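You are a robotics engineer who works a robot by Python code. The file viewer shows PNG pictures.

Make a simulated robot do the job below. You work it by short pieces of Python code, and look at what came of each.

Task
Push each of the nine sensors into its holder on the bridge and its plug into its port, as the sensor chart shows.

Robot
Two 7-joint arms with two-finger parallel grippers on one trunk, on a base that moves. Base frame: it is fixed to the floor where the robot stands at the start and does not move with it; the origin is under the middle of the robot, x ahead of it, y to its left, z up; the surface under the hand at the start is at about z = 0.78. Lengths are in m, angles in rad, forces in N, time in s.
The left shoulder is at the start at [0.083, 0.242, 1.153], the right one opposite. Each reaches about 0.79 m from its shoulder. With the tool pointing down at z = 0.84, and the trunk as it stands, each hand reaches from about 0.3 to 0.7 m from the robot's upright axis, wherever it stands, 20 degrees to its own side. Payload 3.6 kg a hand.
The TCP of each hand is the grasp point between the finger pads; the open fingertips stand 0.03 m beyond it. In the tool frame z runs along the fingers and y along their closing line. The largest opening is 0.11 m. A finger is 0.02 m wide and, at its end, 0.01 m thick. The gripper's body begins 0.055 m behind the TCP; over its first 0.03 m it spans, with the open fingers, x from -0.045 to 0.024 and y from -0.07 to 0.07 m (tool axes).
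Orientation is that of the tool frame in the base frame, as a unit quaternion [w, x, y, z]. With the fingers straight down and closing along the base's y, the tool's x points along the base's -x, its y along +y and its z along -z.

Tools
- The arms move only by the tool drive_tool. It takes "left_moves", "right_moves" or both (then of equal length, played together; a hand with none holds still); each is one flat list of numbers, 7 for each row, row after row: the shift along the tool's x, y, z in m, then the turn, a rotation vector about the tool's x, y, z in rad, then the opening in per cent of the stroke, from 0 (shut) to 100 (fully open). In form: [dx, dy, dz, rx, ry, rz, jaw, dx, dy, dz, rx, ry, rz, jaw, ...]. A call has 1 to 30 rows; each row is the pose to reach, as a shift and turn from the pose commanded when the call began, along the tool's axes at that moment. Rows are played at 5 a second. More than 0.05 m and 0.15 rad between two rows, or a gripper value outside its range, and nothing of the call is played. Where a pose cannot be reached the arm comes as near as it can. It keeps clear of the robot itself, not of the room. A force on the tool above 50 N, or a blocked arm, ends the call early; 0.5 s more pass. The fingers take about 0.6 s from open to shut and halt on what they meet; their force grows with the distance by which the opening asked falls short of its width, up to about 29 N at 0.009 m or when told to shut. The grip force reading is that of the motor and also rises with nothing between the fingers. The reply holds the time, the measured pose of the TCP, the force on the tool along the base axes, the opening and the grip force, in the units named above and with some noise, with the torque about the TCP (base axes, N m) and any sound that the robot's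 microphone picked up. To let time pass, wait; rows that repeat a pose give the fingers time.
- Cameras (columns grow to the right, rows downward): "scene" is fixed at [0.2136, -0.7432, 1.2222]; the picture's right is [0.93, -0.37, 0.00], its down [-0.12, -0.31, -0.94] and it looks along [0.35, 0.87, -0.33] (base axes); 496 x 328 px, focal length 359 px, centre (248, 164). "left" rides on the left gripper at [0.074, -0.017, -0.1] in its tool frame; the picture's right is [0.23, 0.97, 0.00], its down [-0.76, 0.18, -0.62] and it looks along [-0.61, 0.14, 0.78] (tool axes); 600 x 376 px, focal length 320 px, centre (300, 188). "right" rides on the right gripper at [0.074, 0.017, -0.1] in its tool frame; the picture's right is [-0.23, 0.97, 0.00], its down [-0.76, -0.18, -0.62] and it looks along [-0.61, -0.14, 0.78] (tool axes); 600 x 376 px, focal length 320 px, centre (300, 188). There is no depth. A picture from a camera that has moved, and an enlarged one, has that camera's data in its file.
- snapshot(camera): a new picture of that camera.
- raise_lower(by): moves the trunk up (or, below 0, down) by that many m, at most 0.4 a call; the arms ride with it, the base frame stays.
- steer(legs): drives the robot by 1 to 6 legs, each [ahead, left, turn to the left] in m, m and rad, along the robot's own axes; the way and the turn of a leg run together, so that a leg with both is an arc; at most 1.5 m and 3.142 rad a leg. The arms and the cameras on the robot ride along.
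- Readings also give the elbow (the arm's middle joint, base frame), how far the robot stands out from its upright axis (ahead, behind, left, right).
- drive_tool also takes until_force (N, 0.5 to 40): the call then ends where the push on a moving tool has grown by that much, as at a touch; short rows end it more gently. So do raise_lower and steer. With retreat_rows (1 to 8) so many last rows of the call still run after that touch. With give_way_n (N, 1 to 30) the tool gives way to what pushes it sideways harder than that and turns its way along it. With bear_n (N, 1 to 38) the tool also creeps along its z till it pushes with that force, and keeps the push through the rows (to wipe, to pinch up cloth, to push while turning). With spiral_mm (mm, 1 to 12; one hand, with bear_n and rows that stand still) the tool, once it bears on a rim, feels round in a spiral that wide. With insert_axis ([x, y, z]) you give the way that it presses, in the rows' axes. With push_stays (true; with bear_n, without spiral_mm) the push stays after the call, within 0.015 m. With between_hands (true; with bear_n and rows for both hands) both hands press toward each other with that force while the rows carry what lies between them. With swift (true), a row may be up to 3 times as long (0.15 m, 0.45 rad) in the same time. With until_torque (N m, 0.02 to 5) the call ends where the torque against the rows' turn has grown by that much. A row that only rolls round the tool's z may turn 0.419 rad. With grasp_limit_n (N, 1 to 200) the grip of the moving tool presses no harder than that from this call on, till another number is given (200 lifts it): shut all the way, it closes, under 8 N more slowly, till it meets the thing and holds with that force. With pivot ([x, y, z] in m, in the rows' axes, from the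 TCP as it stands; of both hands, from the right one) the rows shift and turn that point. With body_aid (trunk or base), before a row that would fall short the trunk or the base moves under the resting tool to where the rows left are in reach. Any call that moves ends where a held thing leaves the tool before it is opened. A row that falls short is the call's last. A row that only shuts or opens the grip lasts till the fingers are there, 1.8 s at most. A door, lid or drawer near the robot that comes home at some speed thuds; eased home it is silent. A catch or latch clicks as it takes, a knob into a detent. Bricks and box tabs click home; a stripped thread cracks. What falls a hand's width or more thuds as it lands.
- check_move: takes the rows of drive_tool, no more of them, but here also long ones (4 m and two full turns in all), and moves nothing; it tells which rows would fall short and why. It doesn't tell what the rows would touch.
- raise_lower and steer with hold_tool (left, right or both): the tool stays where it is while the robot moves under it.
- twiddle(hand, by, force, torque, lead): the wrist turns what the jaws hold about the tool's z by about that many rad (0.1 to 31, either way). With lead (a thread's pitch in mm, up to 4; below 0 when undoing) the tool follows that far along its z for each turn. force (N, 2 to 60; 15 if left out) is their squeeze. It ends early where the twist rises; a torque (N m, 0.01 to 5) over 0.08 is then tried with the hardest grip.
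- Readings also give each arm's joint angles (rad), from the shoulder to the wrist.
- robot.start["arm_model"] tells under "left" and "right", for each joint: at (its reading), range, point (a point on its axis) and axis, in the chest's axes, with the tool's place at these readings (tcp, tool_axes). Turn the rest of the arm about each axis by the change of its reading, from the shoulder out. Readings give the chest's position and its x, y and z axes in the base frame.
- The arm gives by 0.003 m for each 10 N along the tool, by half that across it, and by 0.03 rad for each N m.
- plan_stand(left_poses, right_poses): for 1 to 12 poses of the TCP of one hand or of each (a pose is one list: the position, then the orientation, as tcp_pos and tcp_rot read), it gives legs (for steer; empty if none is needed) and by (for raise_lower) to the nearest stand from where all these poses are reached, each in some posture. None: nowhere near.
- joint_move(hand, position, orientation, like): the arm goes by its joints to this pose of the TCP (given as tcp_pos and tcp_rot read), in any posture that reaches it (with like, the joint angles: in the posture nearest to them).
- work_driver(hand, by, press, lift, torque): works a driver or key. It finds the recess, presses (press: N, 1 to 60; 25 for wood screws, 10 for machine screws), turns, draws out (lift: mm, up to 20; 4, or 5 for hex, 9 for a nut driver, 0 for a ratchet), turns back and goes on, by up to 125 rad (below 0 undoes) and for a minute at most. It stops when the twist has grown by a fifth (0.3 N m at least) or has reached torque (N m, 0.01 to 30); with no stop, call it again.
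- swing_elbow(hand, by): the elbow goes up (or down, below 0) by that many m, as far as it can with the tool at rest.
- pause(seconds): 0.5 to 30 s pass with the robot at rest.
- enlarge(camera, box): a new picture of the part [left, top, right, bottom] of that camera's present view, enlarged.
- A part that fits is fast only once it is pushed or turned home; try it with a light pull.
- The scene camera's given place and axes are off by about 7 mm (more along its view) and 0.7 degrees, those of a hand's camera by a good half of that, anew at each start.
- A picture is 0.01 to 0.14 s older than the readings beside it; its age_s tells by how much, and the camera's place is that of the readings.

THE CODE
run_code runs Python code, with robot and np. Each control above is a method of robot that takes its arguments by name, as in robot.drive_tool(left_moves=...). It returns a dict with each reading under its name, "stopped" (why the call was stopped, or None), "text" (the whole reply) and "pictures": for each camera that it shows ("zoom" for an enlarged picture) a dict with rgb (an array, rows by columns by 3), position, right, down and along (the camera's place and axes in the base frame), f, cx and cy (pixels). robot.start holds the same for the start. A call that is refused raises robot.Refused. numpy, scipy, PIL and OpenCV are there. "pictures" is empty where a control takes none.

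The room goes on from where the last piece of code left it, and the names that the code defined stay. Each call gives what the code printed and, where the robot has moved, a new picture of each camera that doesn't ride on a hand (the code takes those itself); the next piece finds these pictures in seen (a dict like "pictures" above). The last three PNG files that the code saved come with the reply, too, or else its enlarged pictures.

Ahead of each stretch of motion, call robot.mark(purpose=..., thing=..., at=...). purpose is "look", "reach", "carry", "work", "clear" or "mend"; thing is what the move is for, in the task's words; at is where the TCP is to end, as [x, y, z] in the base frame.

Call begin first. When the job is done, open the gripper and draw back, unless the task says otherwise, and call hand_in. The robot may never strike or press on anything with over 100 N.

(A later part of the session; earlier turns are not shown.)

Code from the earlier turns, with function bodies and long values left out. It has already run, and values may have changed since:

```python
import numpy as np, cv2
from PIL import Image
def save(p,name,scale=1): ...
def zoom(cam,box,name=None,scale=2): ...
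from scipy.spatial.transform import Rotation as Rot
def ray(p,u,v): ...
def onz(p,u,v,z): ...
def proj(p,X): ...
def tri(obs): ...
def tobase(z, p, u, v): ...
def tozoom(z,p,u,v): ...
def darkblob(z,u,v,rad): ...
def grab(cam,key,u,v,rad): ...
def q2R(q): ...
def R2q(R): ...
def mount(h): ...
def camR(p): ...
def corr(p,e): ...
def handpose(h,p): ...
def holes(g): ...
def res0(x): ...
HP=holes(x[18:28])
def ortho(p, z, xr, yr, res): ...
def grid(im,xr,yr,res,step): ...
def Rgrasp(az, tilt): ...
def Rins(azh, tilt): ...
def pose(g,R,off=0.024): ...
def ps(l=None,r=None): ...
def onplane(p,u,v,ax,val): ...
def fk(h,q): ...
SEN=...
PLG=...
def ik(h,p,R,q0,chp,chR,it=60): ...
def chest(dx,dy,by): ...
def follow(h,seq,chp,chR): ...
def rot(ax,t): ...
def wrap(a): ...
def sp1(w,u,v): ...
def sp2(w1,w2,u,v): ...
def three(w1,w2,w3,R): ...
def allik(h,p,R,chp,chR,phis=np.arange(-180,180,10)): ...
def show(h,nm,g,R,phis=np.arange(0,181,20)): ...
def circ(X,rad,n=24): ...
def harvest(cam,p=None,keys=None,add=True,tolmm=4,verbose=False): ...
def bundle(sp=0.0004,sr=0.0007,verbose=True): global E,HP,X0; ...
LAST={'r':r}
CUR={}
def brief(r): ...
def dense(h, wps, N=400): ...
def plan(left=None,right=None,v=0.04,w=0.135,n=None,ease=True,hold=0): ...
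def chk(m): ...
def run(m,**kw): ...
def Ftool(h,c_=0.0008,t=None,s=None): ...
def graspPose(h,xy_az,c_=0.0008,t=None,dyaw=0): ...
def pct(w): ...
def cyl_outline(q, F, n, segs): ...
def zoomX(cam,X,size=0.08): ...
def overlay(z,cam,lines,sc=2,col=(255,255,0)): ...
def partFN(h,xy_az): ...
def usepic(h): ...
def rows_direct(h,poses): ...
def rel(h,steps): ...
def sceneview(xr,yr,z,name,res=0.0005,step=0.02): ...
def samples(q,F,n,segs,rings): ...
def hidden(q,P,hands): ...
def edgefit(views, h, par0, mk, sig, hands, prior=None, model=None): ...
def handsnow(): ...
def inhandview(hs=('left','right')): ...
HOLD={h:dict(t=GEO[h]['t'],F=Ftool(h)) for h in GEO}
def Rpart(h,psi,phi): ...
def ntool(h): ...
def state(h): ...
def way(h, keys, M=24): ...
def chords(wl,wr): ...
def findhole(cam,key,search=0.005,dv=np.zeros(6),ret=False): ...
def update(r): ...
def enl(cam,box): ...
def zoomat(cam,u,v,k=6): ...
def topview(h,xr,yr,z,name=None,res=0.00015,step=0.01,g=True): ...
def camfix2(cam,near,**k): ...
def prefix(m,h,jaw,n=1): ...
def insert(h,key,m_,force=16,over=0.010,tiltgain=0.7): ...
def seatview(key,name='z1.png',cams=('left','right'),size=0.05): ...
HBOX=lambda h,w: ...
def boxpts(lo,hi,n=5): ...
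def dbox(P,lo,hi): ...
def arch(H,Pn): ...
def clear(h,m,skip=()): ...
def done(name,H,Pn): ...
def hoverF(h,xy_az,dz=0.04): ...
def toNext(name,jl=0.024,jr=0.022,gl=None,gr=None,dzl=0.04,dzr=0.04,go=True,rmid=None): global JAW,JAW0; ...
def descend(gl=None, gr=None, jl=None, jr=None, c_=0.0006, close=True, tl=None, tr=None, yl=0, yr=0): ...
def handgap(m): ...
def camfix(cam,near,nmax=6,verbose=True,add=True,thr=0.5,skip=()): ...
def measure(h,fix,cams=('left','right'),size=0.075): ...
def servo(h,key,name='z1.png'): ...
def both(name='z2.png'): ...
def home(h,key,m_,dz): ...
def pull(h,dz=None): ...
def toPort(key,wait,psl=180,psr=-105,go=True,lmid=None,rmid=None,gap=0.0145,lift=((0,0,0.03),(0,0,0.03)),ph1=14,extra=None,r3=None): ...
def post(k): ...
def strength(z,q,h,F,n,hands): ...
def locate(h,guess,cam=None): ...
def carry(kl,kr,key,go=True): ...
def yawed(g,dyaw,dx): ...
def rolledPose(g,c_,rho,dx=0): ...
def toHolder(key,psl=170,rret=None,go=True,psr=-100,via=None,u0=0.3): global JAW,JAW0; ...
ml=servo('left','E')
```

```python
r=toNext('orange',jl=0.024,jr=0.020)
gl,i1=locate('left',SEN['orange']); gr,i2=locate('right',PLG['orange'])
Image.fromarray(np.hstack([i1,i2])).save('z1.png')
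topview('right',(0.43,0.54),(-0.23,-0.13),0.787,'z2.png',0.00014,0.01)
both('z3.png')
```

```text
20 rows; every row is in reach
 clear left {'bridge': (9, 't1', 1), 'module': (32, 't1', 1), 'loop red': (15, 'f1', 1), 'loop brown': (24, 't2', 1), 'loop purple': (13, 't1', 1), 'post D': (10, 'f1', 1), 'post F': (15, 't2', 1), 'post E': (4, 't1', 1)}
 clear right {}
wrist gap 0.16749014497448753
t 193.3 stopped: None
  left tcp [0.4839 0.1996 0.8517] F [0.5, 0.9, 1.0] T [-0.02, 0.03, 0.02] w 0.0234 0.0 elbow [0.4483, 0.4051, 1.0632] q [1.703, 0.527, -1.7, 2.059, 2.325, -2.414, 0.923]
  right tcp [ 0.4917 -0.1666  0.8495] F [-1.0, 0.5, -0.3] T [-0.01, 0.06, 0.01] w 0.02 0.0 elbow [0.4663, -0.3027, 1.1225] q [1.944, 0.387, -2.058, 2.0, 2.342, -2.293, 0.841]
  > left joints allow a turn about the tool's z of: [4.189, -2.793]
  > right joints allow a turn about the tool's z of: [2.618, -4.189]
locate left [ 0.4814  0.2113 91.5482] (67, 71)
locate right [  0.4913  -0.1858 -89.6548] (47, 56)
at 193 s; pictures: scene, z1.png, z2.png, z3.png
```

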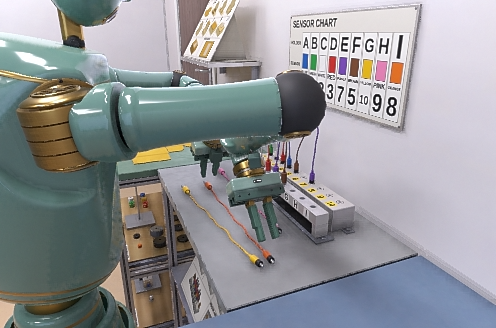

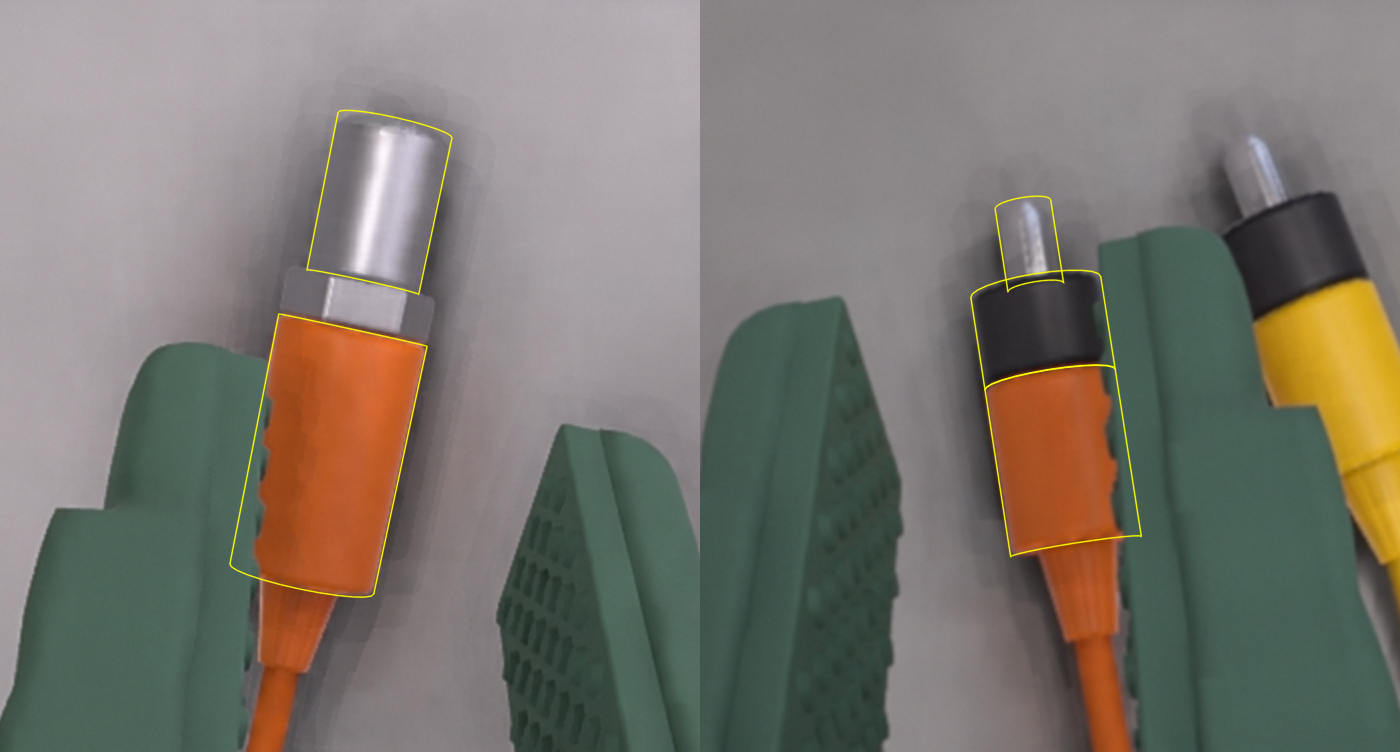

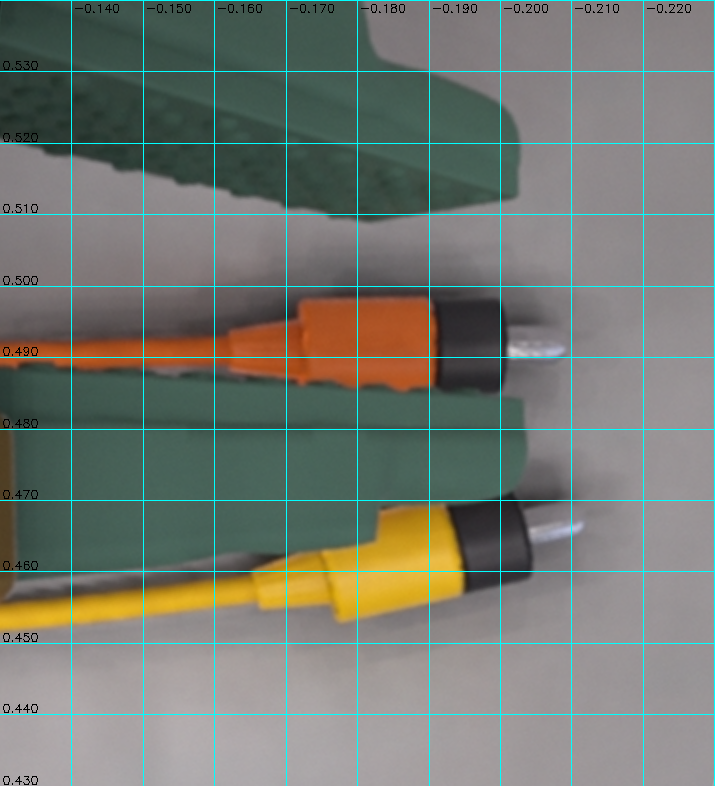

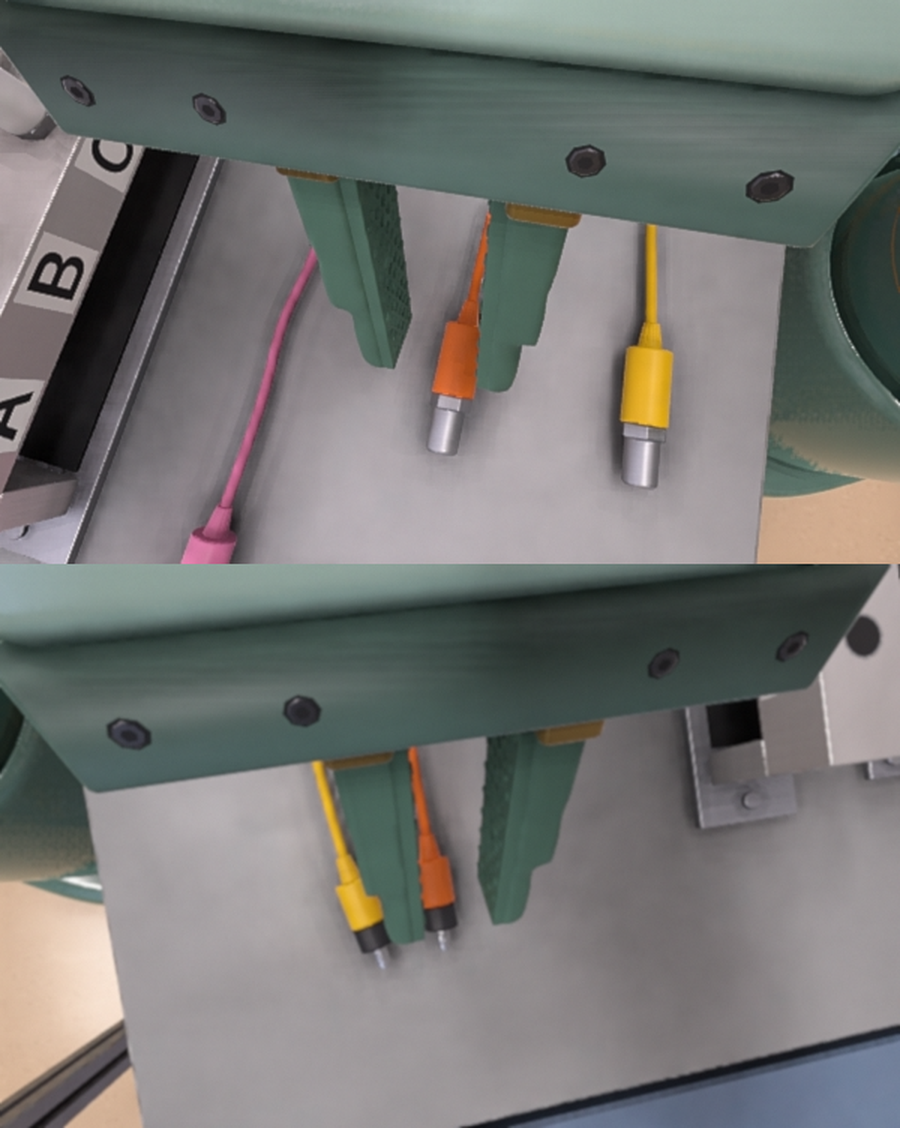

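```python
gr2=(gr[0]+0.0012,gr[1],gr[2])
robot.mark(purpose='reach',thing='orange sensor and its plug',at=[float(x) for x in graspPose('left',gl)[0]])
ok=descend(gl=gl,gr=gr2,c_=0.0008); print(ok)
inhandview()
```

```text
t 194.8 stopped: None
  left tcp [0.4794 0.2012 0.813 ] F [0.2, -0.2, 0.9] T [0.0, -0.03, 0.02] w 0.0234 0.1 elbow [0.4432, 0.4055, 1.0319] q [1.599, 0.522, -1.714, 2.035, 2.196, -2.391, 0.906]
  right tcp [ 0.4915 -0.1657  0.8098] F [0.7, -0.5, 0.0] T [-0.01, 0.03, 0.0] w 0.02 0.0 elbow [0.4658, -0.3025, 1.086] q [1.831, 0.379, -2.063, 1.943, 2.243, -2.279, 0.845]
  > left joints allow a turn about the tool's z of: [4.189, -2.618]
  > right joints allow a turn about the tool's z of: [2.443, -4.189]
t 196.0 stopped: None
  left tcp [0.4799 0.2003 0.8133] F [0.4, 0.3, 0.0] T [0.0, -0.01, 0.01] w 0.0144 29.4 elbow [0.4438, 0.4023, 1.0328] q [1.599, 0.518, -1.714, 2.03, 2.197, -2.391, 0.904]
  right tcp [ 0.4917 -0.1653  0.8096] F [0.1, -0.9, 1.7] T [-0.01, 0.0, 0.0] w 0.0122 29.0 elbow [0.4681, -0.3013, 1.0892] q [1.833, 0.374, -2.068, 1.944, 2.241, -2.279, 0.853]
  > left joints allow a turn about the tool's z of: [4.189, -2.618]
  > right joints allow a turn about the tool's z of: [2.443, -4.189]
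True
at 196 s; pictures: scene, z1.png
```

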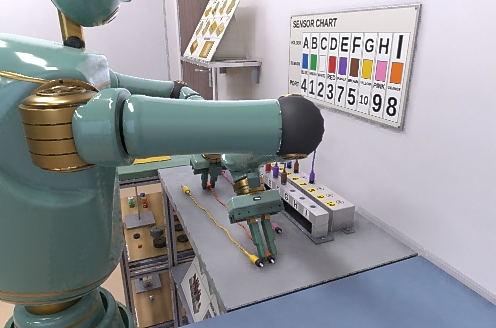

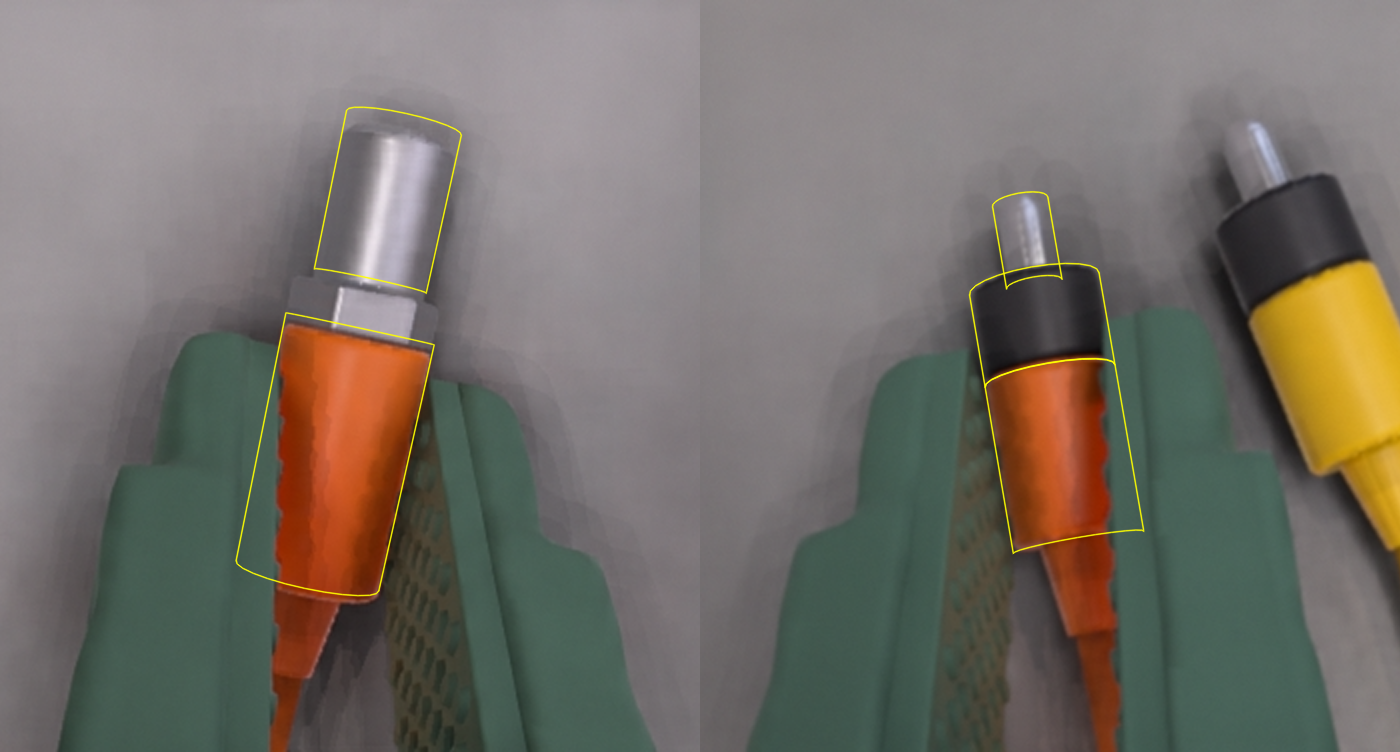

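```python
HOLD['left']['F']=Ftool('left')-ntool('left')*0.0008
args=dict(wait=(0.578,-0.035,0.90),psl=165,psr=-100,lmid=(0.525,0.085,0.885),rmid=(0.585,-0.19,0.90),r3=(0.703,-0.085,0.885))
toPort(8,go=False,**args)
```

```text
[[0.042 0.125 0.18  0.25  0.333 0.417 0.5   0.55  0.625 0.708 0.792 0.85  0.917 1.   ]
 [0.347 0.345 0.344 0.336 0.314 0.286 0.259 0.246 0.216 0.171 0.141 0.136 0.137 0.141]
 [0.35  0.349 0.347 0.342 0.331 0.315 0.297 0.286 0.267 0.245 0.227 0.223 0.223 0.223]
 [0.181 0.221 0.254 0.299 0.357 0.411 0.454 0.472 0.48  0.457 0.419 0.398 0.375 0.366]]
20 rows; every row is in reach
 clear left {}
 clear right {'bridge': (37, 'cam', 20), 'module': (20, 't1', 20), 'wall': (25, 'body', 20), 'loop purple': (32, 't1', 20), 'post 7': (26, 't1', 20)}
 hand gap mm [ 36  57 105 155 197 234 252 259 258 255 237 216 191 166 142 121 109  89  75  72]
at 196 s; pictures: scene
```

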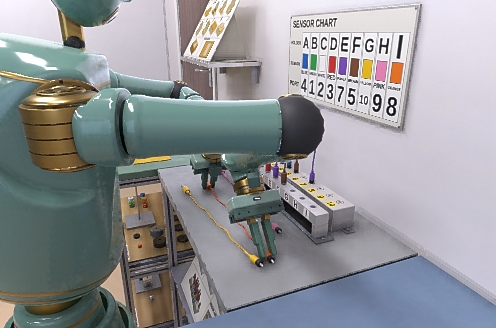

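```python
r=toPort(8,**args)
mr=servo('right',8); both()
z=zoomX('scene',np.array([0.66,0.0,0.96]),0.34); save(z,'z3.png',2)
```

```text
[[0.042 0.125 0.18  0.25  0.333 0.417 0.5   0.55  0.625 0.708 0.792 0.85  0.917 1.   ]
 [0.347 0.345 0.344 0.336 0.314 0.286 0.259 0.246 0.216 0.171 0.141 0.136 0.137 0.141]
 [0.35  0.349 0.347 0.342 0.331 0.315 0.297 0.286 0.267 0.245 0.227 0.223 0.223 0.223]
 [0.181 0.221 0.254 0.299 0.357 0.411 0.454 0.472 0.48  0.457 0.419 0.398 0.375 0.366]]
20 rows; every row is in reach
 clear left {}
 clear right {'bridge': (37, 'cam', 20), 'module': (20, 't1', 20), 'wall': (25, 'body', 20), 'loop purple': (32, 't1', 20), 'post 7': (26, 't1', 20)}
 hand gap mm [ 36  57 105 155 197 234 252 259 258 255 237 216 191 166 142 121 109  89  75  72]
t 200.4 stopped: None
  left tcp [ 0.5558 -0.029   0.9282] F [0.6, 0.3, -0.7] T [0.03, 0.03, 0.01] w 0.0144 28.5 elbow [0.3752, 0.2643, 0.8606] q [0.922, 0.058, -1.164, 2.098, 0.401, -2.011, 1.6]
  right tcp [ 0.709  -0.0567  0.8848] F [-0.8, 0.1, 0.6] T [0.0, 0.01, -0.03] w 0.0123 29.2 elbow [0.4359, -0.3425, 0.9942] q [1.381, 0.52, -1.096, 1.239, 2.157, -1.271, -0.567]
  > left joints allow a turn about the tool's z of: [6.109, -1.396]
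  > right joints allow a turn about the tool's z of: [4.014, -2.618]
camfix left shift mm [-0.66  0.7  -1.25] rot [-1.4  0.3 -0.6] {8: 0.58, 9: 0.54, 'G': 0.9, 10: 0.65} res px 0.26
camfix right shift mm [-0.21  0.22  0.52] rot [ 0.4  0.7 -2.5] {8: 0.65, 9: 0.74, 'G': 0.92} res px 0.19
measure right ['left', 'right'] dF(tool) mm [-0.53 -0.1   1.38] tilt deg [ 0.13 -0.98] (95, 129)
tip - hole mm [ 0.19 -1.13  4.66] lean deg [ 0.75 -0.01]
at 200 s; pictures: scene, z1.png, z2.png, z3.png
```

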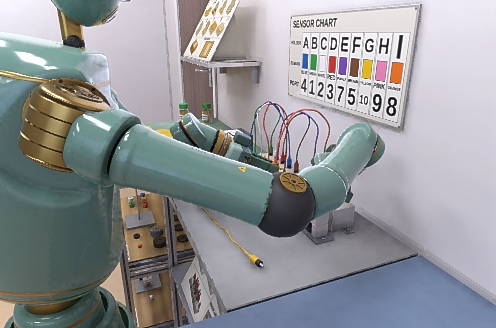

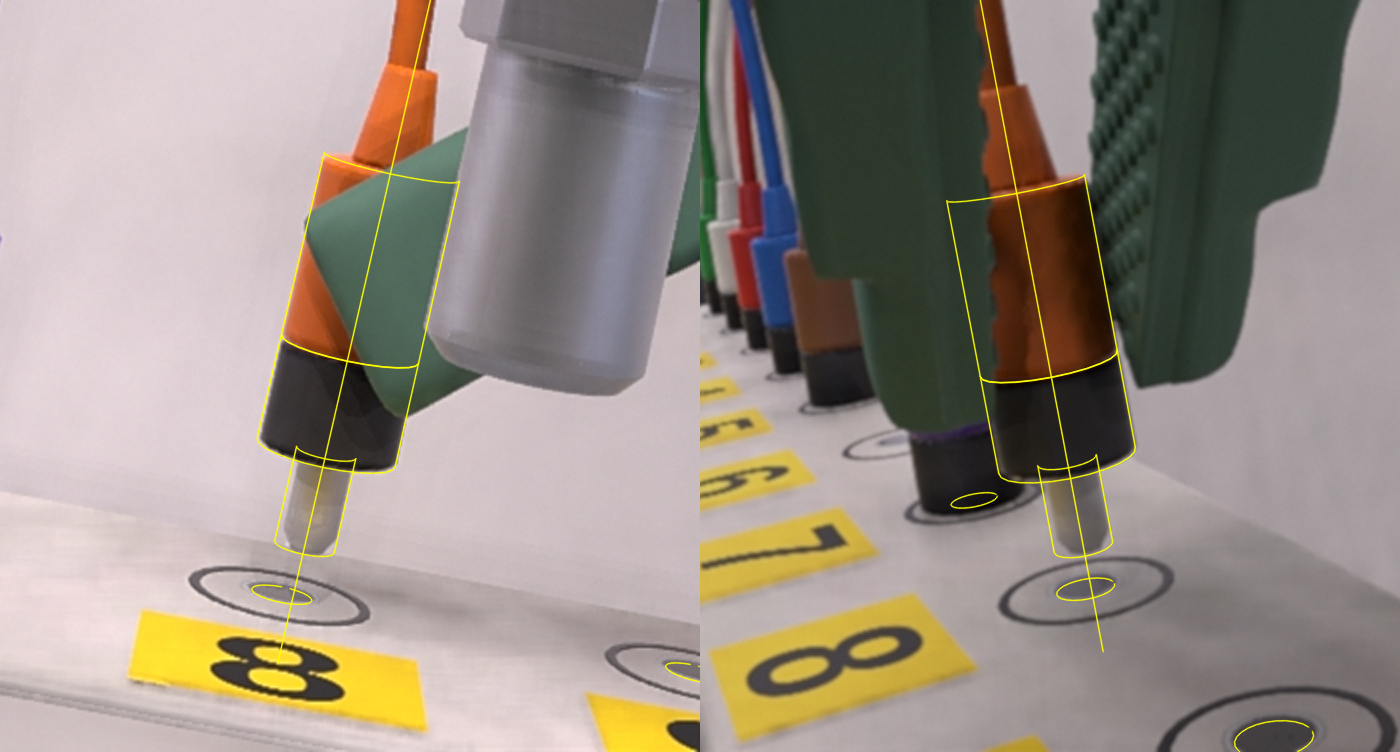

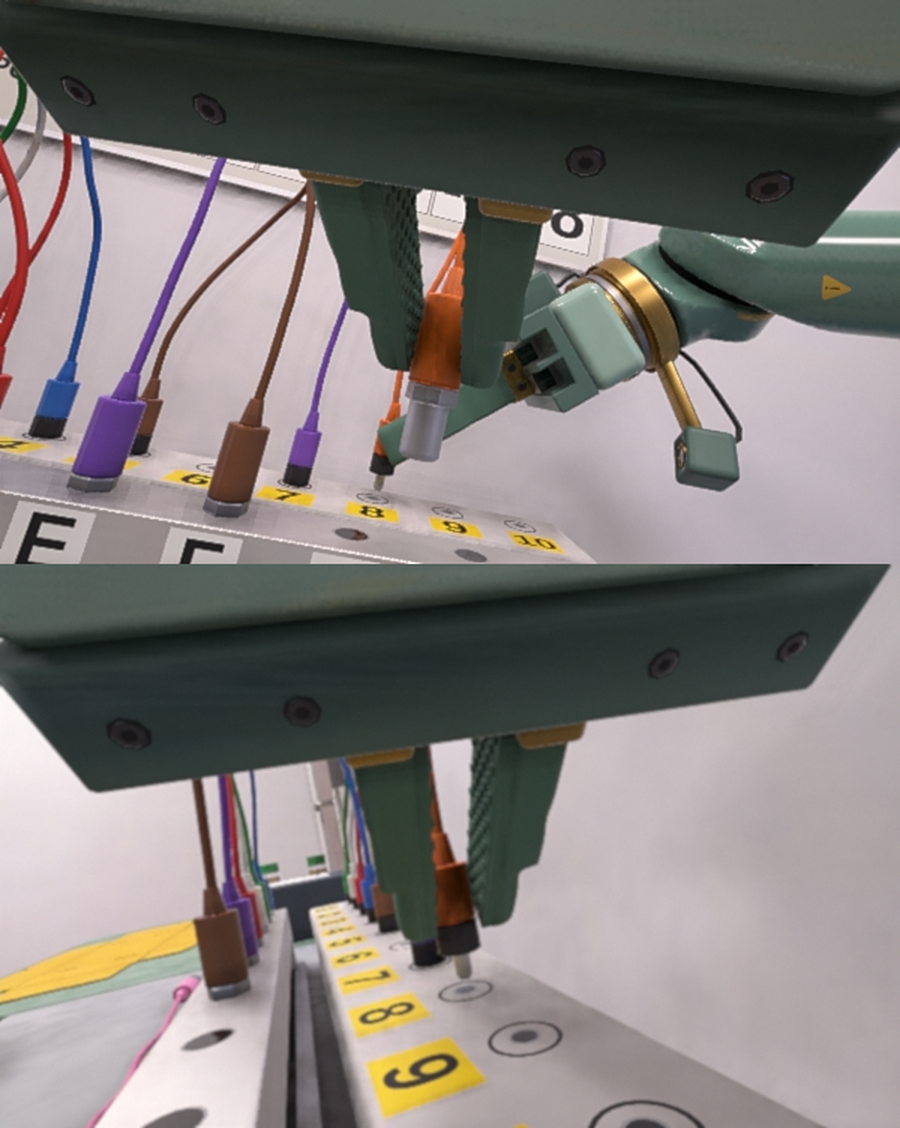

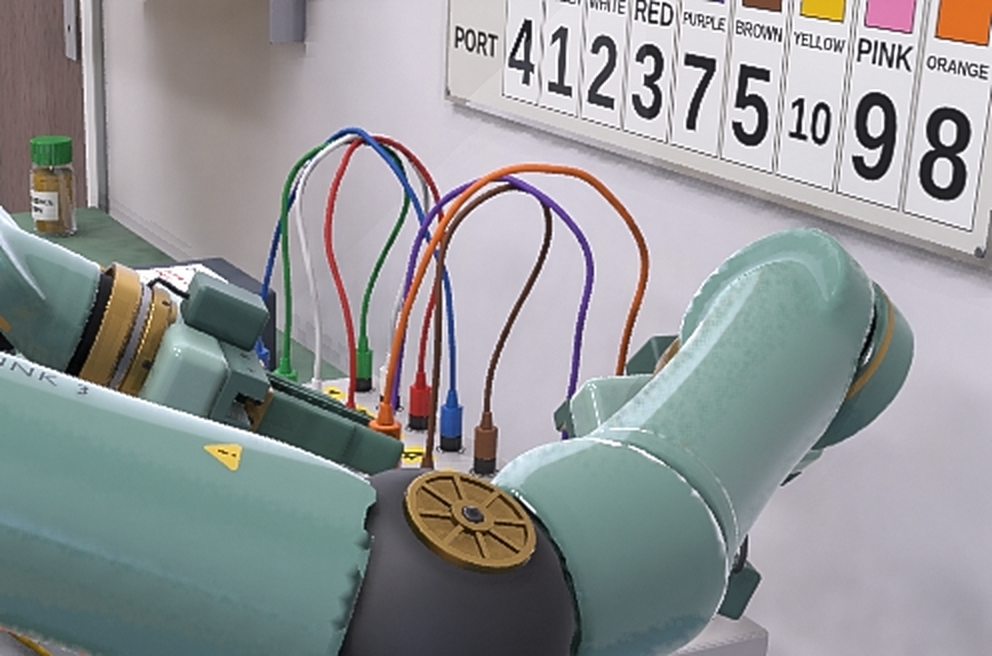

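```python
r=home('right',8,mr,None)
print([ (np.round(j['range'],2)) for j in (robot.start['arm_model']['left']['joints'] if 'joints' in robot.start['arm_model']['left'] else [])]); print(robot.start['arm_model']['left'])
```

```text
t 203.3 stopped: stopped in row 12 (right hand): the force on the tool changed by as much as was asked; the commanded pose now lies on the row's line, as far along as the tool got
  left tcp [ 0.5555 -0.0287  0.9284] F [-0.7, 0.6, -0.1] T [-0.03, 0.02, 0.01] w 0.0144 29.5 elbow [0.3752, 0.2643, 0.8606] q [0.922, 0.058, -1.164, 2.1, 0.401, -2.011, 1.599]
  right tcp [ 0.7085 -0.0555  0.8711] F [-1.2, -1.8, 2.1] T [0.04, 0.03, -0.01] w 0.0123 29.0 elbow [0.4298, -0.342, 0.9826] q [1.351, 0.506, -1.086, 1.213, 2.155, -1.265, -0.6]
  > right joints allow a turn about the tool's z of: [4.014, -2.443]
  > heard: snap
  > stopped in row 12 (right hand): the force on the tool changed by as much as was asked; the commanded pose now lies on the row's line, as far along as the tool got
went 13.6 of 13.7 mm
t 204.8 stopped: stopped in row 5 (right hand): the force on the tool changed by as much as was asked; the commanded pose now lies on the row's line, as far along as the tool got
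  left tcp [ 0.556  -0.0291  0.9281] F [-0.2, -0.2, 0.3] T [-0.02, 0.01, 0.01] w 0.0144 28.8 elbow [0.3752, 0.2643, 0.8606] q [0.922, 0.059, -1.164, 2.098, 0.401, -2.009, 1.599]
  right tcp [ 0.7088 -0.0552  0.872 ] F [0.1, -1.1, -1.3] T [-0.12, -0.02, 0.01] w 0.0123 28.1 elbow [0.4328, -0.3386, 0.9841] q [1.363, 0.503, -1.094, 1.215, 2.147, -1.274, -0.579]
  > right joints allow a turn about the tool's z of: [4.014, -2.443]
  > stopped in row 5 (right hand): the force on the tool changed by as much as was asked; the commanded pose now lies on the row's line, as far along as the tool got
pull: rose 0.9 mm held
[]
{'at': [2.315, 1.04964, -1.62403, 2.09754, 2.85867, -2.26282, 1.91323], 'range': [[-1.15192, 2.96706], [-0.40143, 2.56563], [-2.56563, 2.56563], [0.03491, 2.51327], [-2.86234, 2.86234], [-2.86234, 2.86234], [-3.00197, 3.00197]], 'point': [[0.0193, 0.1736, 0.0002], [0.0193, 0.2417, 0.0002], [0.0536, 0.3228, 0.0318], [0.1532, 0.4977, 0.1215], [0.2089, 0.4325, 0.166], [0.2868, 0.2629, 0.2255], [0.2965, 0.2629, 0.1714]], 'axis': [[0.0, -1.0, 0.0], [-0.6778, 0.0, 0.7353], [-0.3661, -0.8672, -0.3376], [0.6429, 0.0265, -0.7655], [-0.3976, 0.8658, -0.3039], [-0.8917, 0.2902, 0.3474], [-0.1774, 0.0003, 0.9841]], 'slides': [False, False, False, False, False, False, False], 'tcp': [0.3205, 0.2629, 0.0386], 'tool_axes': [[-0.9842, -0.0009, -0.1774], [-0.0009, 1.0, -0.0005], [0.1774, -0.0003, -0.9841]]}
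at 205 s; pictures: scene, z1.png, z2.png
```

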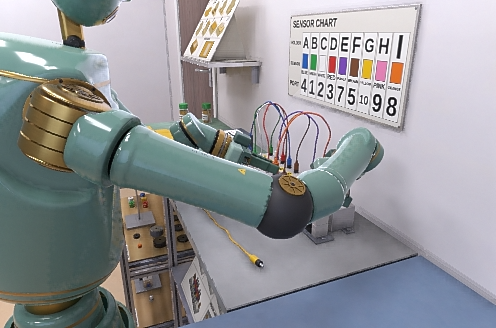

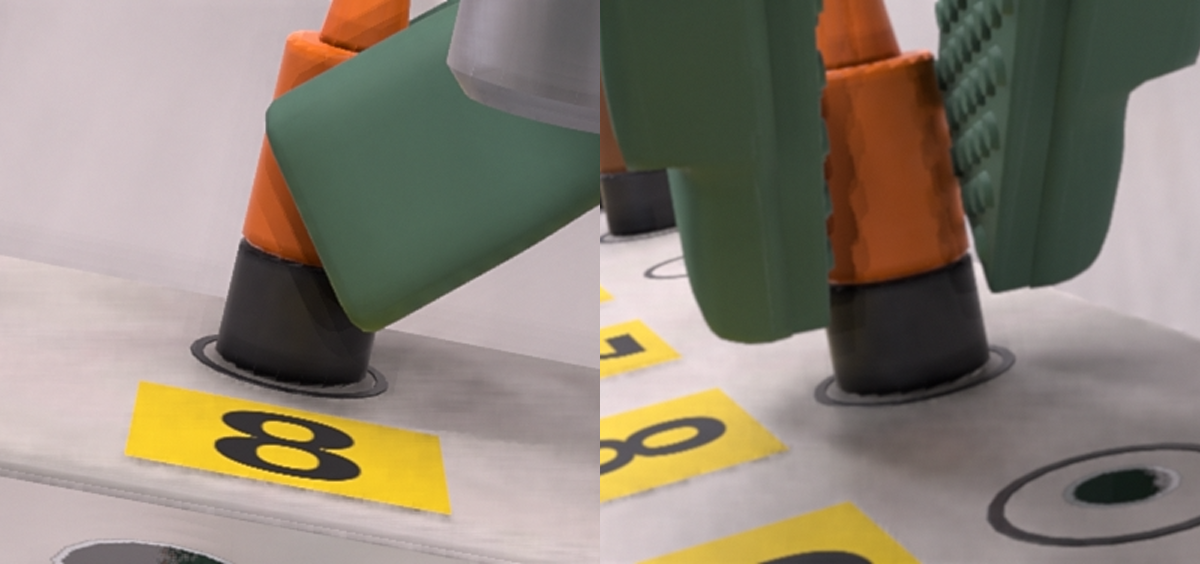

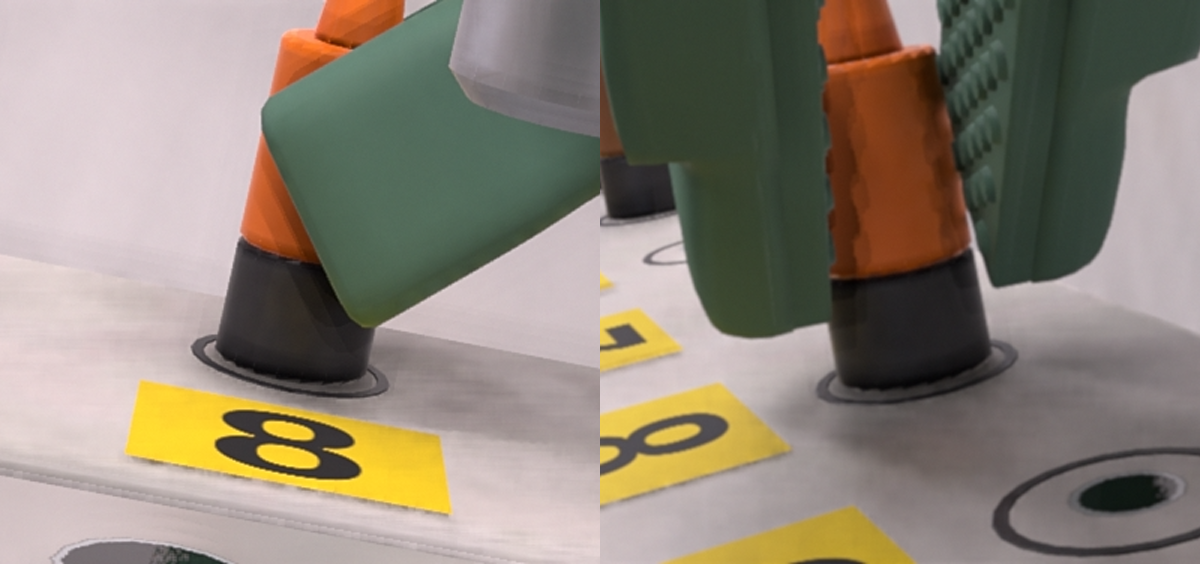

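```python
post(8)
r=LAST['r']; print([k for k in r if 'chest' in k or 'joint' in k])
ck=[k for k in r if 'chest' in k]; print({k:r[k] for k in ck})
```

```text
['left_joint angles', 'right_joint angles', "right joints allow a turn about the tool's z of", 'chest position', 'chest axes']
{'chest position': [0.1498, 0.0302, 1.101], 'chest axes': [[0.9717, 0.0015, -0.2361], [-0.0015, 1.0, 0.0003], [0.2361, 0.0001, 0.9717]]}
at 205 s; pictures: none, as the robot has not moved
```

```python
def FK(h,q,r=None):
    r=r or LAST['r']; M=robot.start['arm_model'][h]; R=np.eye(3); t=np.zeros(3); P=[];Ax=[]
    for i in range(7):
        p=R@M['point'][i]+t; a=R@M['axis'][i]; a/=np.linalg.norm(a); P.append(p); Ax.append(a)
        dR=cv2.Rodrigues(a*(q[i]-M['at'][i]))[0]; R=dR@R; t=dR@(t-p)+p
    C=np.array(r['chest axes']).T; c=np.array(r['chest position'])
    return c+C@(R@M['tcp']+t), C@R@np.array(M['tool_axes']).T, c+np.array(P)@C.T, np.array(Ax)@C.T
def follow(h,q,poses,wr=0.3):
    q=np.array(q,float); out=[]
    for p,R in poses:
        for _ in range(30):
            p0,R0_,P,Ax=FK(h,q); e=np.r_[p-p0,Rot.from_matrix(R@R0_.T).as_rotvec()]
            J=np.vstack([np.cross(Ax,p0-P).T,Ax.T]); dq=np.linalg.pinv(J)@e; q=q+dq*min(1,0.03/np.abs(dq).max())
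            if np.abs(e).max()<1e-5: break
        out.append((q.copy(),FK(h,q)[2]))
    return out
ql=LAST['r']['left_joint angles']; p0,R0_,P,_=FK('left',ql); print(p0,CUR['left'][0],P.round(3))
def poseF(h,F,psi,phi=90): R=Rpart(h,psi,phi); return np.array(F)-R@HOLD[h]['F'],R
# check against the purple move: wait pose -> holder E
o=follow('left',[0.929,0.588,-1.0,2.347,0.583,-1.545,1.337],[poseF('left',HP['E']+[0,0,0.0225],160),poseF('left',HP['E'],160)])
print([(a.round(2),b[3].round(3)) for a,b in o])
for psi in(165,155,145,135):
    o=follow('left',ql,[poseF('left',HP['I']+[0,0,0.0225],psi),poseF('left',HP['I'],psi)]); print(psi,o[-1][0].round(2),o[-1][1][[3,4,5]].round(3).tolist())
```

```text
[ 0.5558 -0.0293  0.9282] [ 0.556  -0.0291  0.9281] [[0.168 0.204 1.097]
 [0.168 0.272 1.097]
 [0.227 0.277 1.024]
 [0.375 0.264 0.861]
 [0.394 0.176 0.897]
 [0.39  0.015 1.009]
 [0.438 0.002 0.985]]
[(array([ 0.91,  0.5 , -1.04,  2.16,  0.43, -1.47,  1.36]), array([0.358, 0.399, 0.882])), (array([ 0.88,  0.51, -1.07,  2.12,  0.35, -1.4 ,  1.36]), array([0.35 , 0.401, 0.877]))]
165 [ 1.06 -0.1  -1.31  1.59  0.25 -1.65  1.66] [[0.398, 0.212, 0.893], [0.428, 0.12, 0.898], [0.446, -0.068, 0.951]]
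155 [ 1.1   0.   -1.33  1.67  0.3  -1.45  1.52] [[0.41, 0.245, 0.9], [0.441, 0.154, 0.904], [0.458, -0.035, 0.951]]
145 [ 1.15  0.1  -1.34  1.71  0.36 -1.23  1.35] [[0.42, 0.275, 0.91], [0.453, 0.185, 0.911], [0.475, -0.006, 0.951]]
135 [ 1.2   0.18 -1.36  1.71  0.46 -0.99  1.15] [[0.428, 0.3, 0.924], [0.467, 0.212, 0.922], [0.497, 0.02, 0.951]]
at 205 s; pictures: none, as the robot has not moved
```

```python
toHolder('I',psl=165,u0=0.35,rret=[0.668,-0.235,0.895],psr=-98,go=False)
```

```text
10 rows; every row is in reach
 clear left {'bridge': (29, 't1', 10)}
 clear right {'bridge': (29, 'cam', 1), 'module': (6, 't2', 1), 'wall': (24, 'body', 1), 'loop purple': (37, 't1', 1), 'post 7': (28, 't1', 1), 'post 8': (3, 't2', 1)}
 hand gap mm [ 71  71  73  88 109 110  92  76  85  92]
at 205 s; pictures: scene
```

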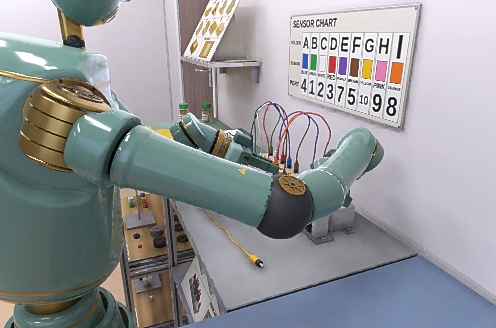

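```python
r=toHolder('I',psl=165,u0=0.35,rret=[0.668,-0.235,0.895],psr=-98)
ml=servo('left','I'); both()
```

```text
10 rows; every row is in reach
 clear left {'bridge': (29, 't1', 10)}
 clear right {'bridge': (29, 'cam', 1), 'module': (6, 't2', 1), 'wall': (24, 'body', 1), 'loop purple': (37, 't1', 1), 'post 7': (28, 't1', 1), 'post 8': (3, 't2', 1)}
 hand gap mm [ 71  71  73  88 109 110  92  76  85  92]
t 207.9 stopped: None
  left tcp [ 0.6113 -0.1112  0.8944] F [-0.4, 0.0, 0.5] T [-0.02, 0.03, -0.03] w 0.0144 28.8 elbow [0.401, 0.207, 0.8949] q [1.063, -0.119, -1.264, 1.625, 0.276, -1.696, 1.625]
  right tcp [ 0.6649 -0.2574  0.9265] F [-0.5, -0.2, -0.1] T [-0.01, 0.01, -0.03] w 0.0194 0.1 elbow [0.3596, -0.4481, 1.0177] q [1.333, 0.937, -0.955, 1.297, 2.541, -1.616, -0.73]
  > left joints allow a turn about the tool's z of: [5.76, -1.222]
  > right joints allow a turn about the tool's z of: [4.014, -2.967]
camfix left shift mm [ 0.43  0.33 -1.63] rot [0.4 0.1 0.3] {'I': 0.96, 'H': 0.93, 9: 0.49, 'G': 0.8} res px 0.05
camfix right shift mm [-0.13 -0.01  0.07] rot [-0.2  0.1 -0.3] {'I': 0.96, 'H': 0.45, 10: 0.84, 9: 0.76, 'G': 0.43} res px 0.06
measure left ['left', 'right'] dF(tool) mm [-0.93  0.09 -0.02] tilt deg [-1.42  0.41] (105, 135)
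tip - hole mm [-0.8   1.29  6.76] lean deg [-1.06  0.63]
at 208 s; pictures: scene, z1.png, z2.png
```

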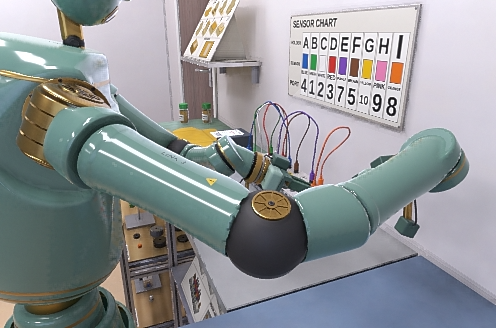

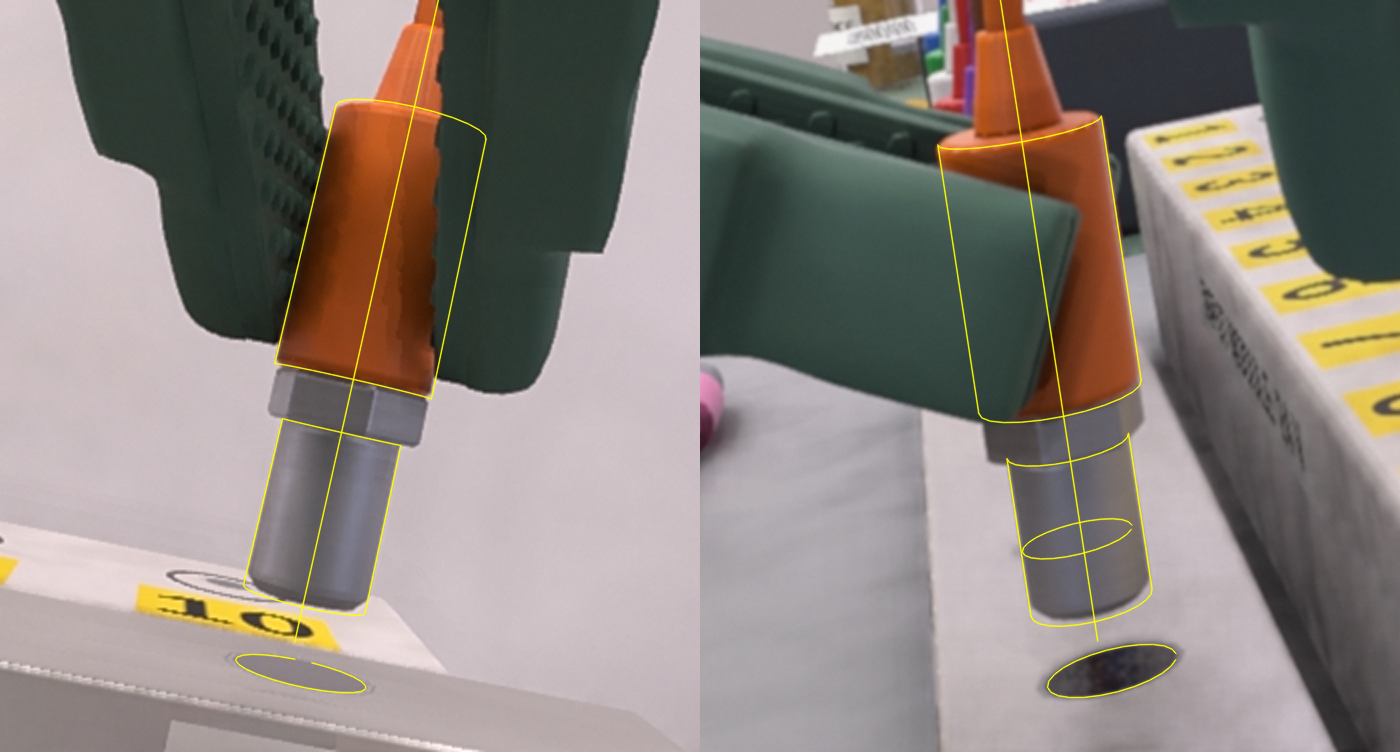

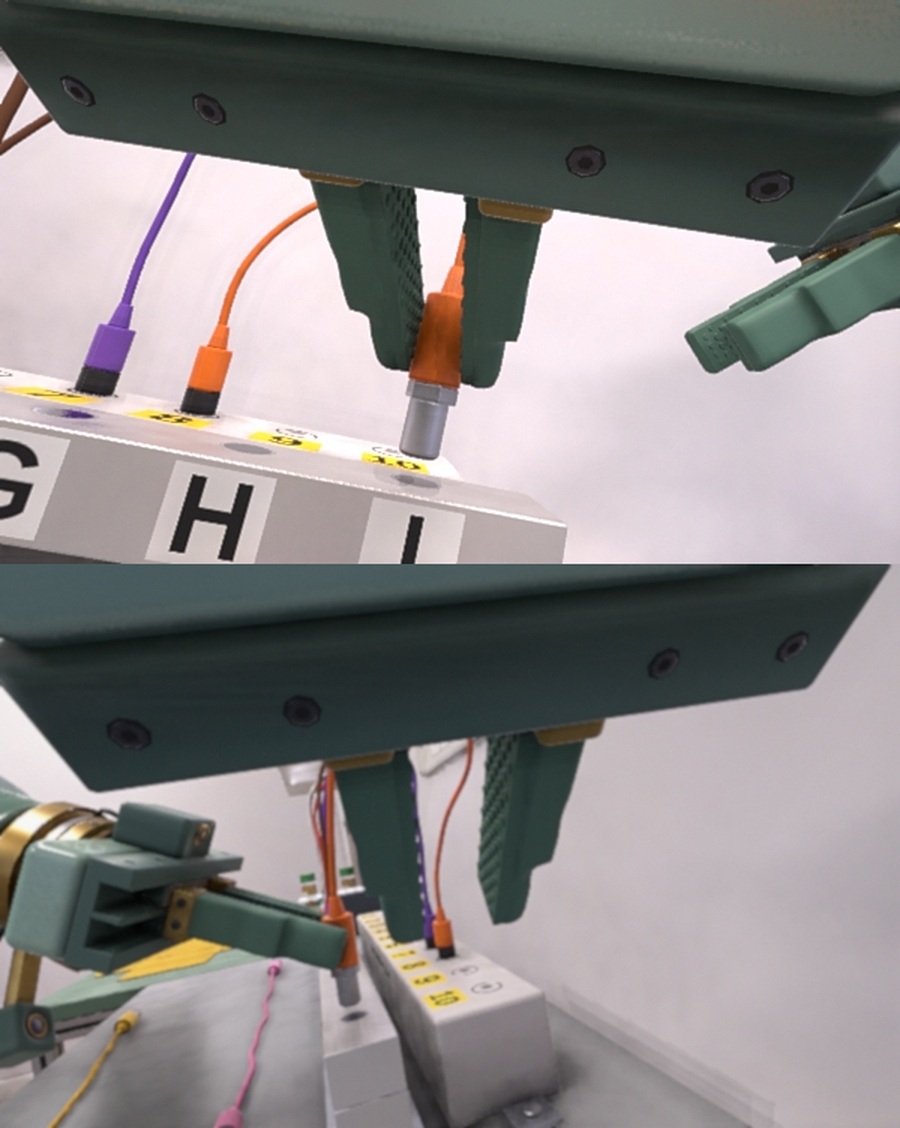

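```python
r=home('left','I',ml,None)
z=zoomX('scene',np.array([0.68,-0.06,0.96]),0.26); save(z,'z3.png',2)
```

```text
t 211.1 stopped: stopped in row 13 (left hand): the force on the tool changed by as much as was asked; the commanded pose now lies on the row's line, as far along as the tool got
  left tcp [ 0.6114 -0.1129  0.8706] F [-1.5, 0.9, 1.6] T [0.0, -0.07, 0.01] w 0.0144 28.8 elbow [0.3938, 0.2119, 0.8893] q [1.051, -0.105, -1.314, 1.588, 0.209, -1.634, 1.667]
  right tcp [ 0.6648 -0.2574  0.9272] F [0.0, -1.0, -0.3] T [0.02, 0.0, 0.0] w 0.0194 0.1 elbow [0.3586, -0.4493, 1.0182] q [1.337, 0.939, -0.955, 1.3, 2.543, -1.618, -0.726]
  > left joints allow a turn about the tool's z of: [5.76, -1.396]
  > heard: snap
  > stopped in row 13 (left hand): the force on the tool changed by as much as was asked; the commanded pose now lies on the row's line, as far along as the tool got
went 23.8 of 22.8 mm
t 212.4 stopped: stopped in row 4 (left hand): the force on the tool changed by as much as was asked; the commanded pose now lies on the row's line, as far along as the tool got
  left tcp [ 0.612  -0.1129  0.871 ] F [0.8, -0.2, -2.1] T [0.01, 0.05, 0.03] w 0.0143 28.3 elbow [0.3966, 0.2134, 0.8891] q [1.049, -0.106, -1.306, 1.588, 0.222, -1.641, 1.656]
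  right tcp [ 0.6652 -0.2577  0.9269] F [0.5, 0.9, 0.2] T [0.02, 0.0, -0.03] w 0.0194 0.0 elbow [0.3586, -0.4493, 1.0182] q [1.337, 0.939, -0.955, 1.3, 2.543, -1.618, -0.726]
  > left joints allow a turn about the tool's z of: [5.76, -1.396]
  > stopped in row 4 (left hand): the force on the tool changed by as much as was asked; the commanded pose now lies on the row's line, as far along as the tool got
pull: rose 0.4 mm held
at 212 s; pictures: scene, z1.png, z2.png, z3.png
```

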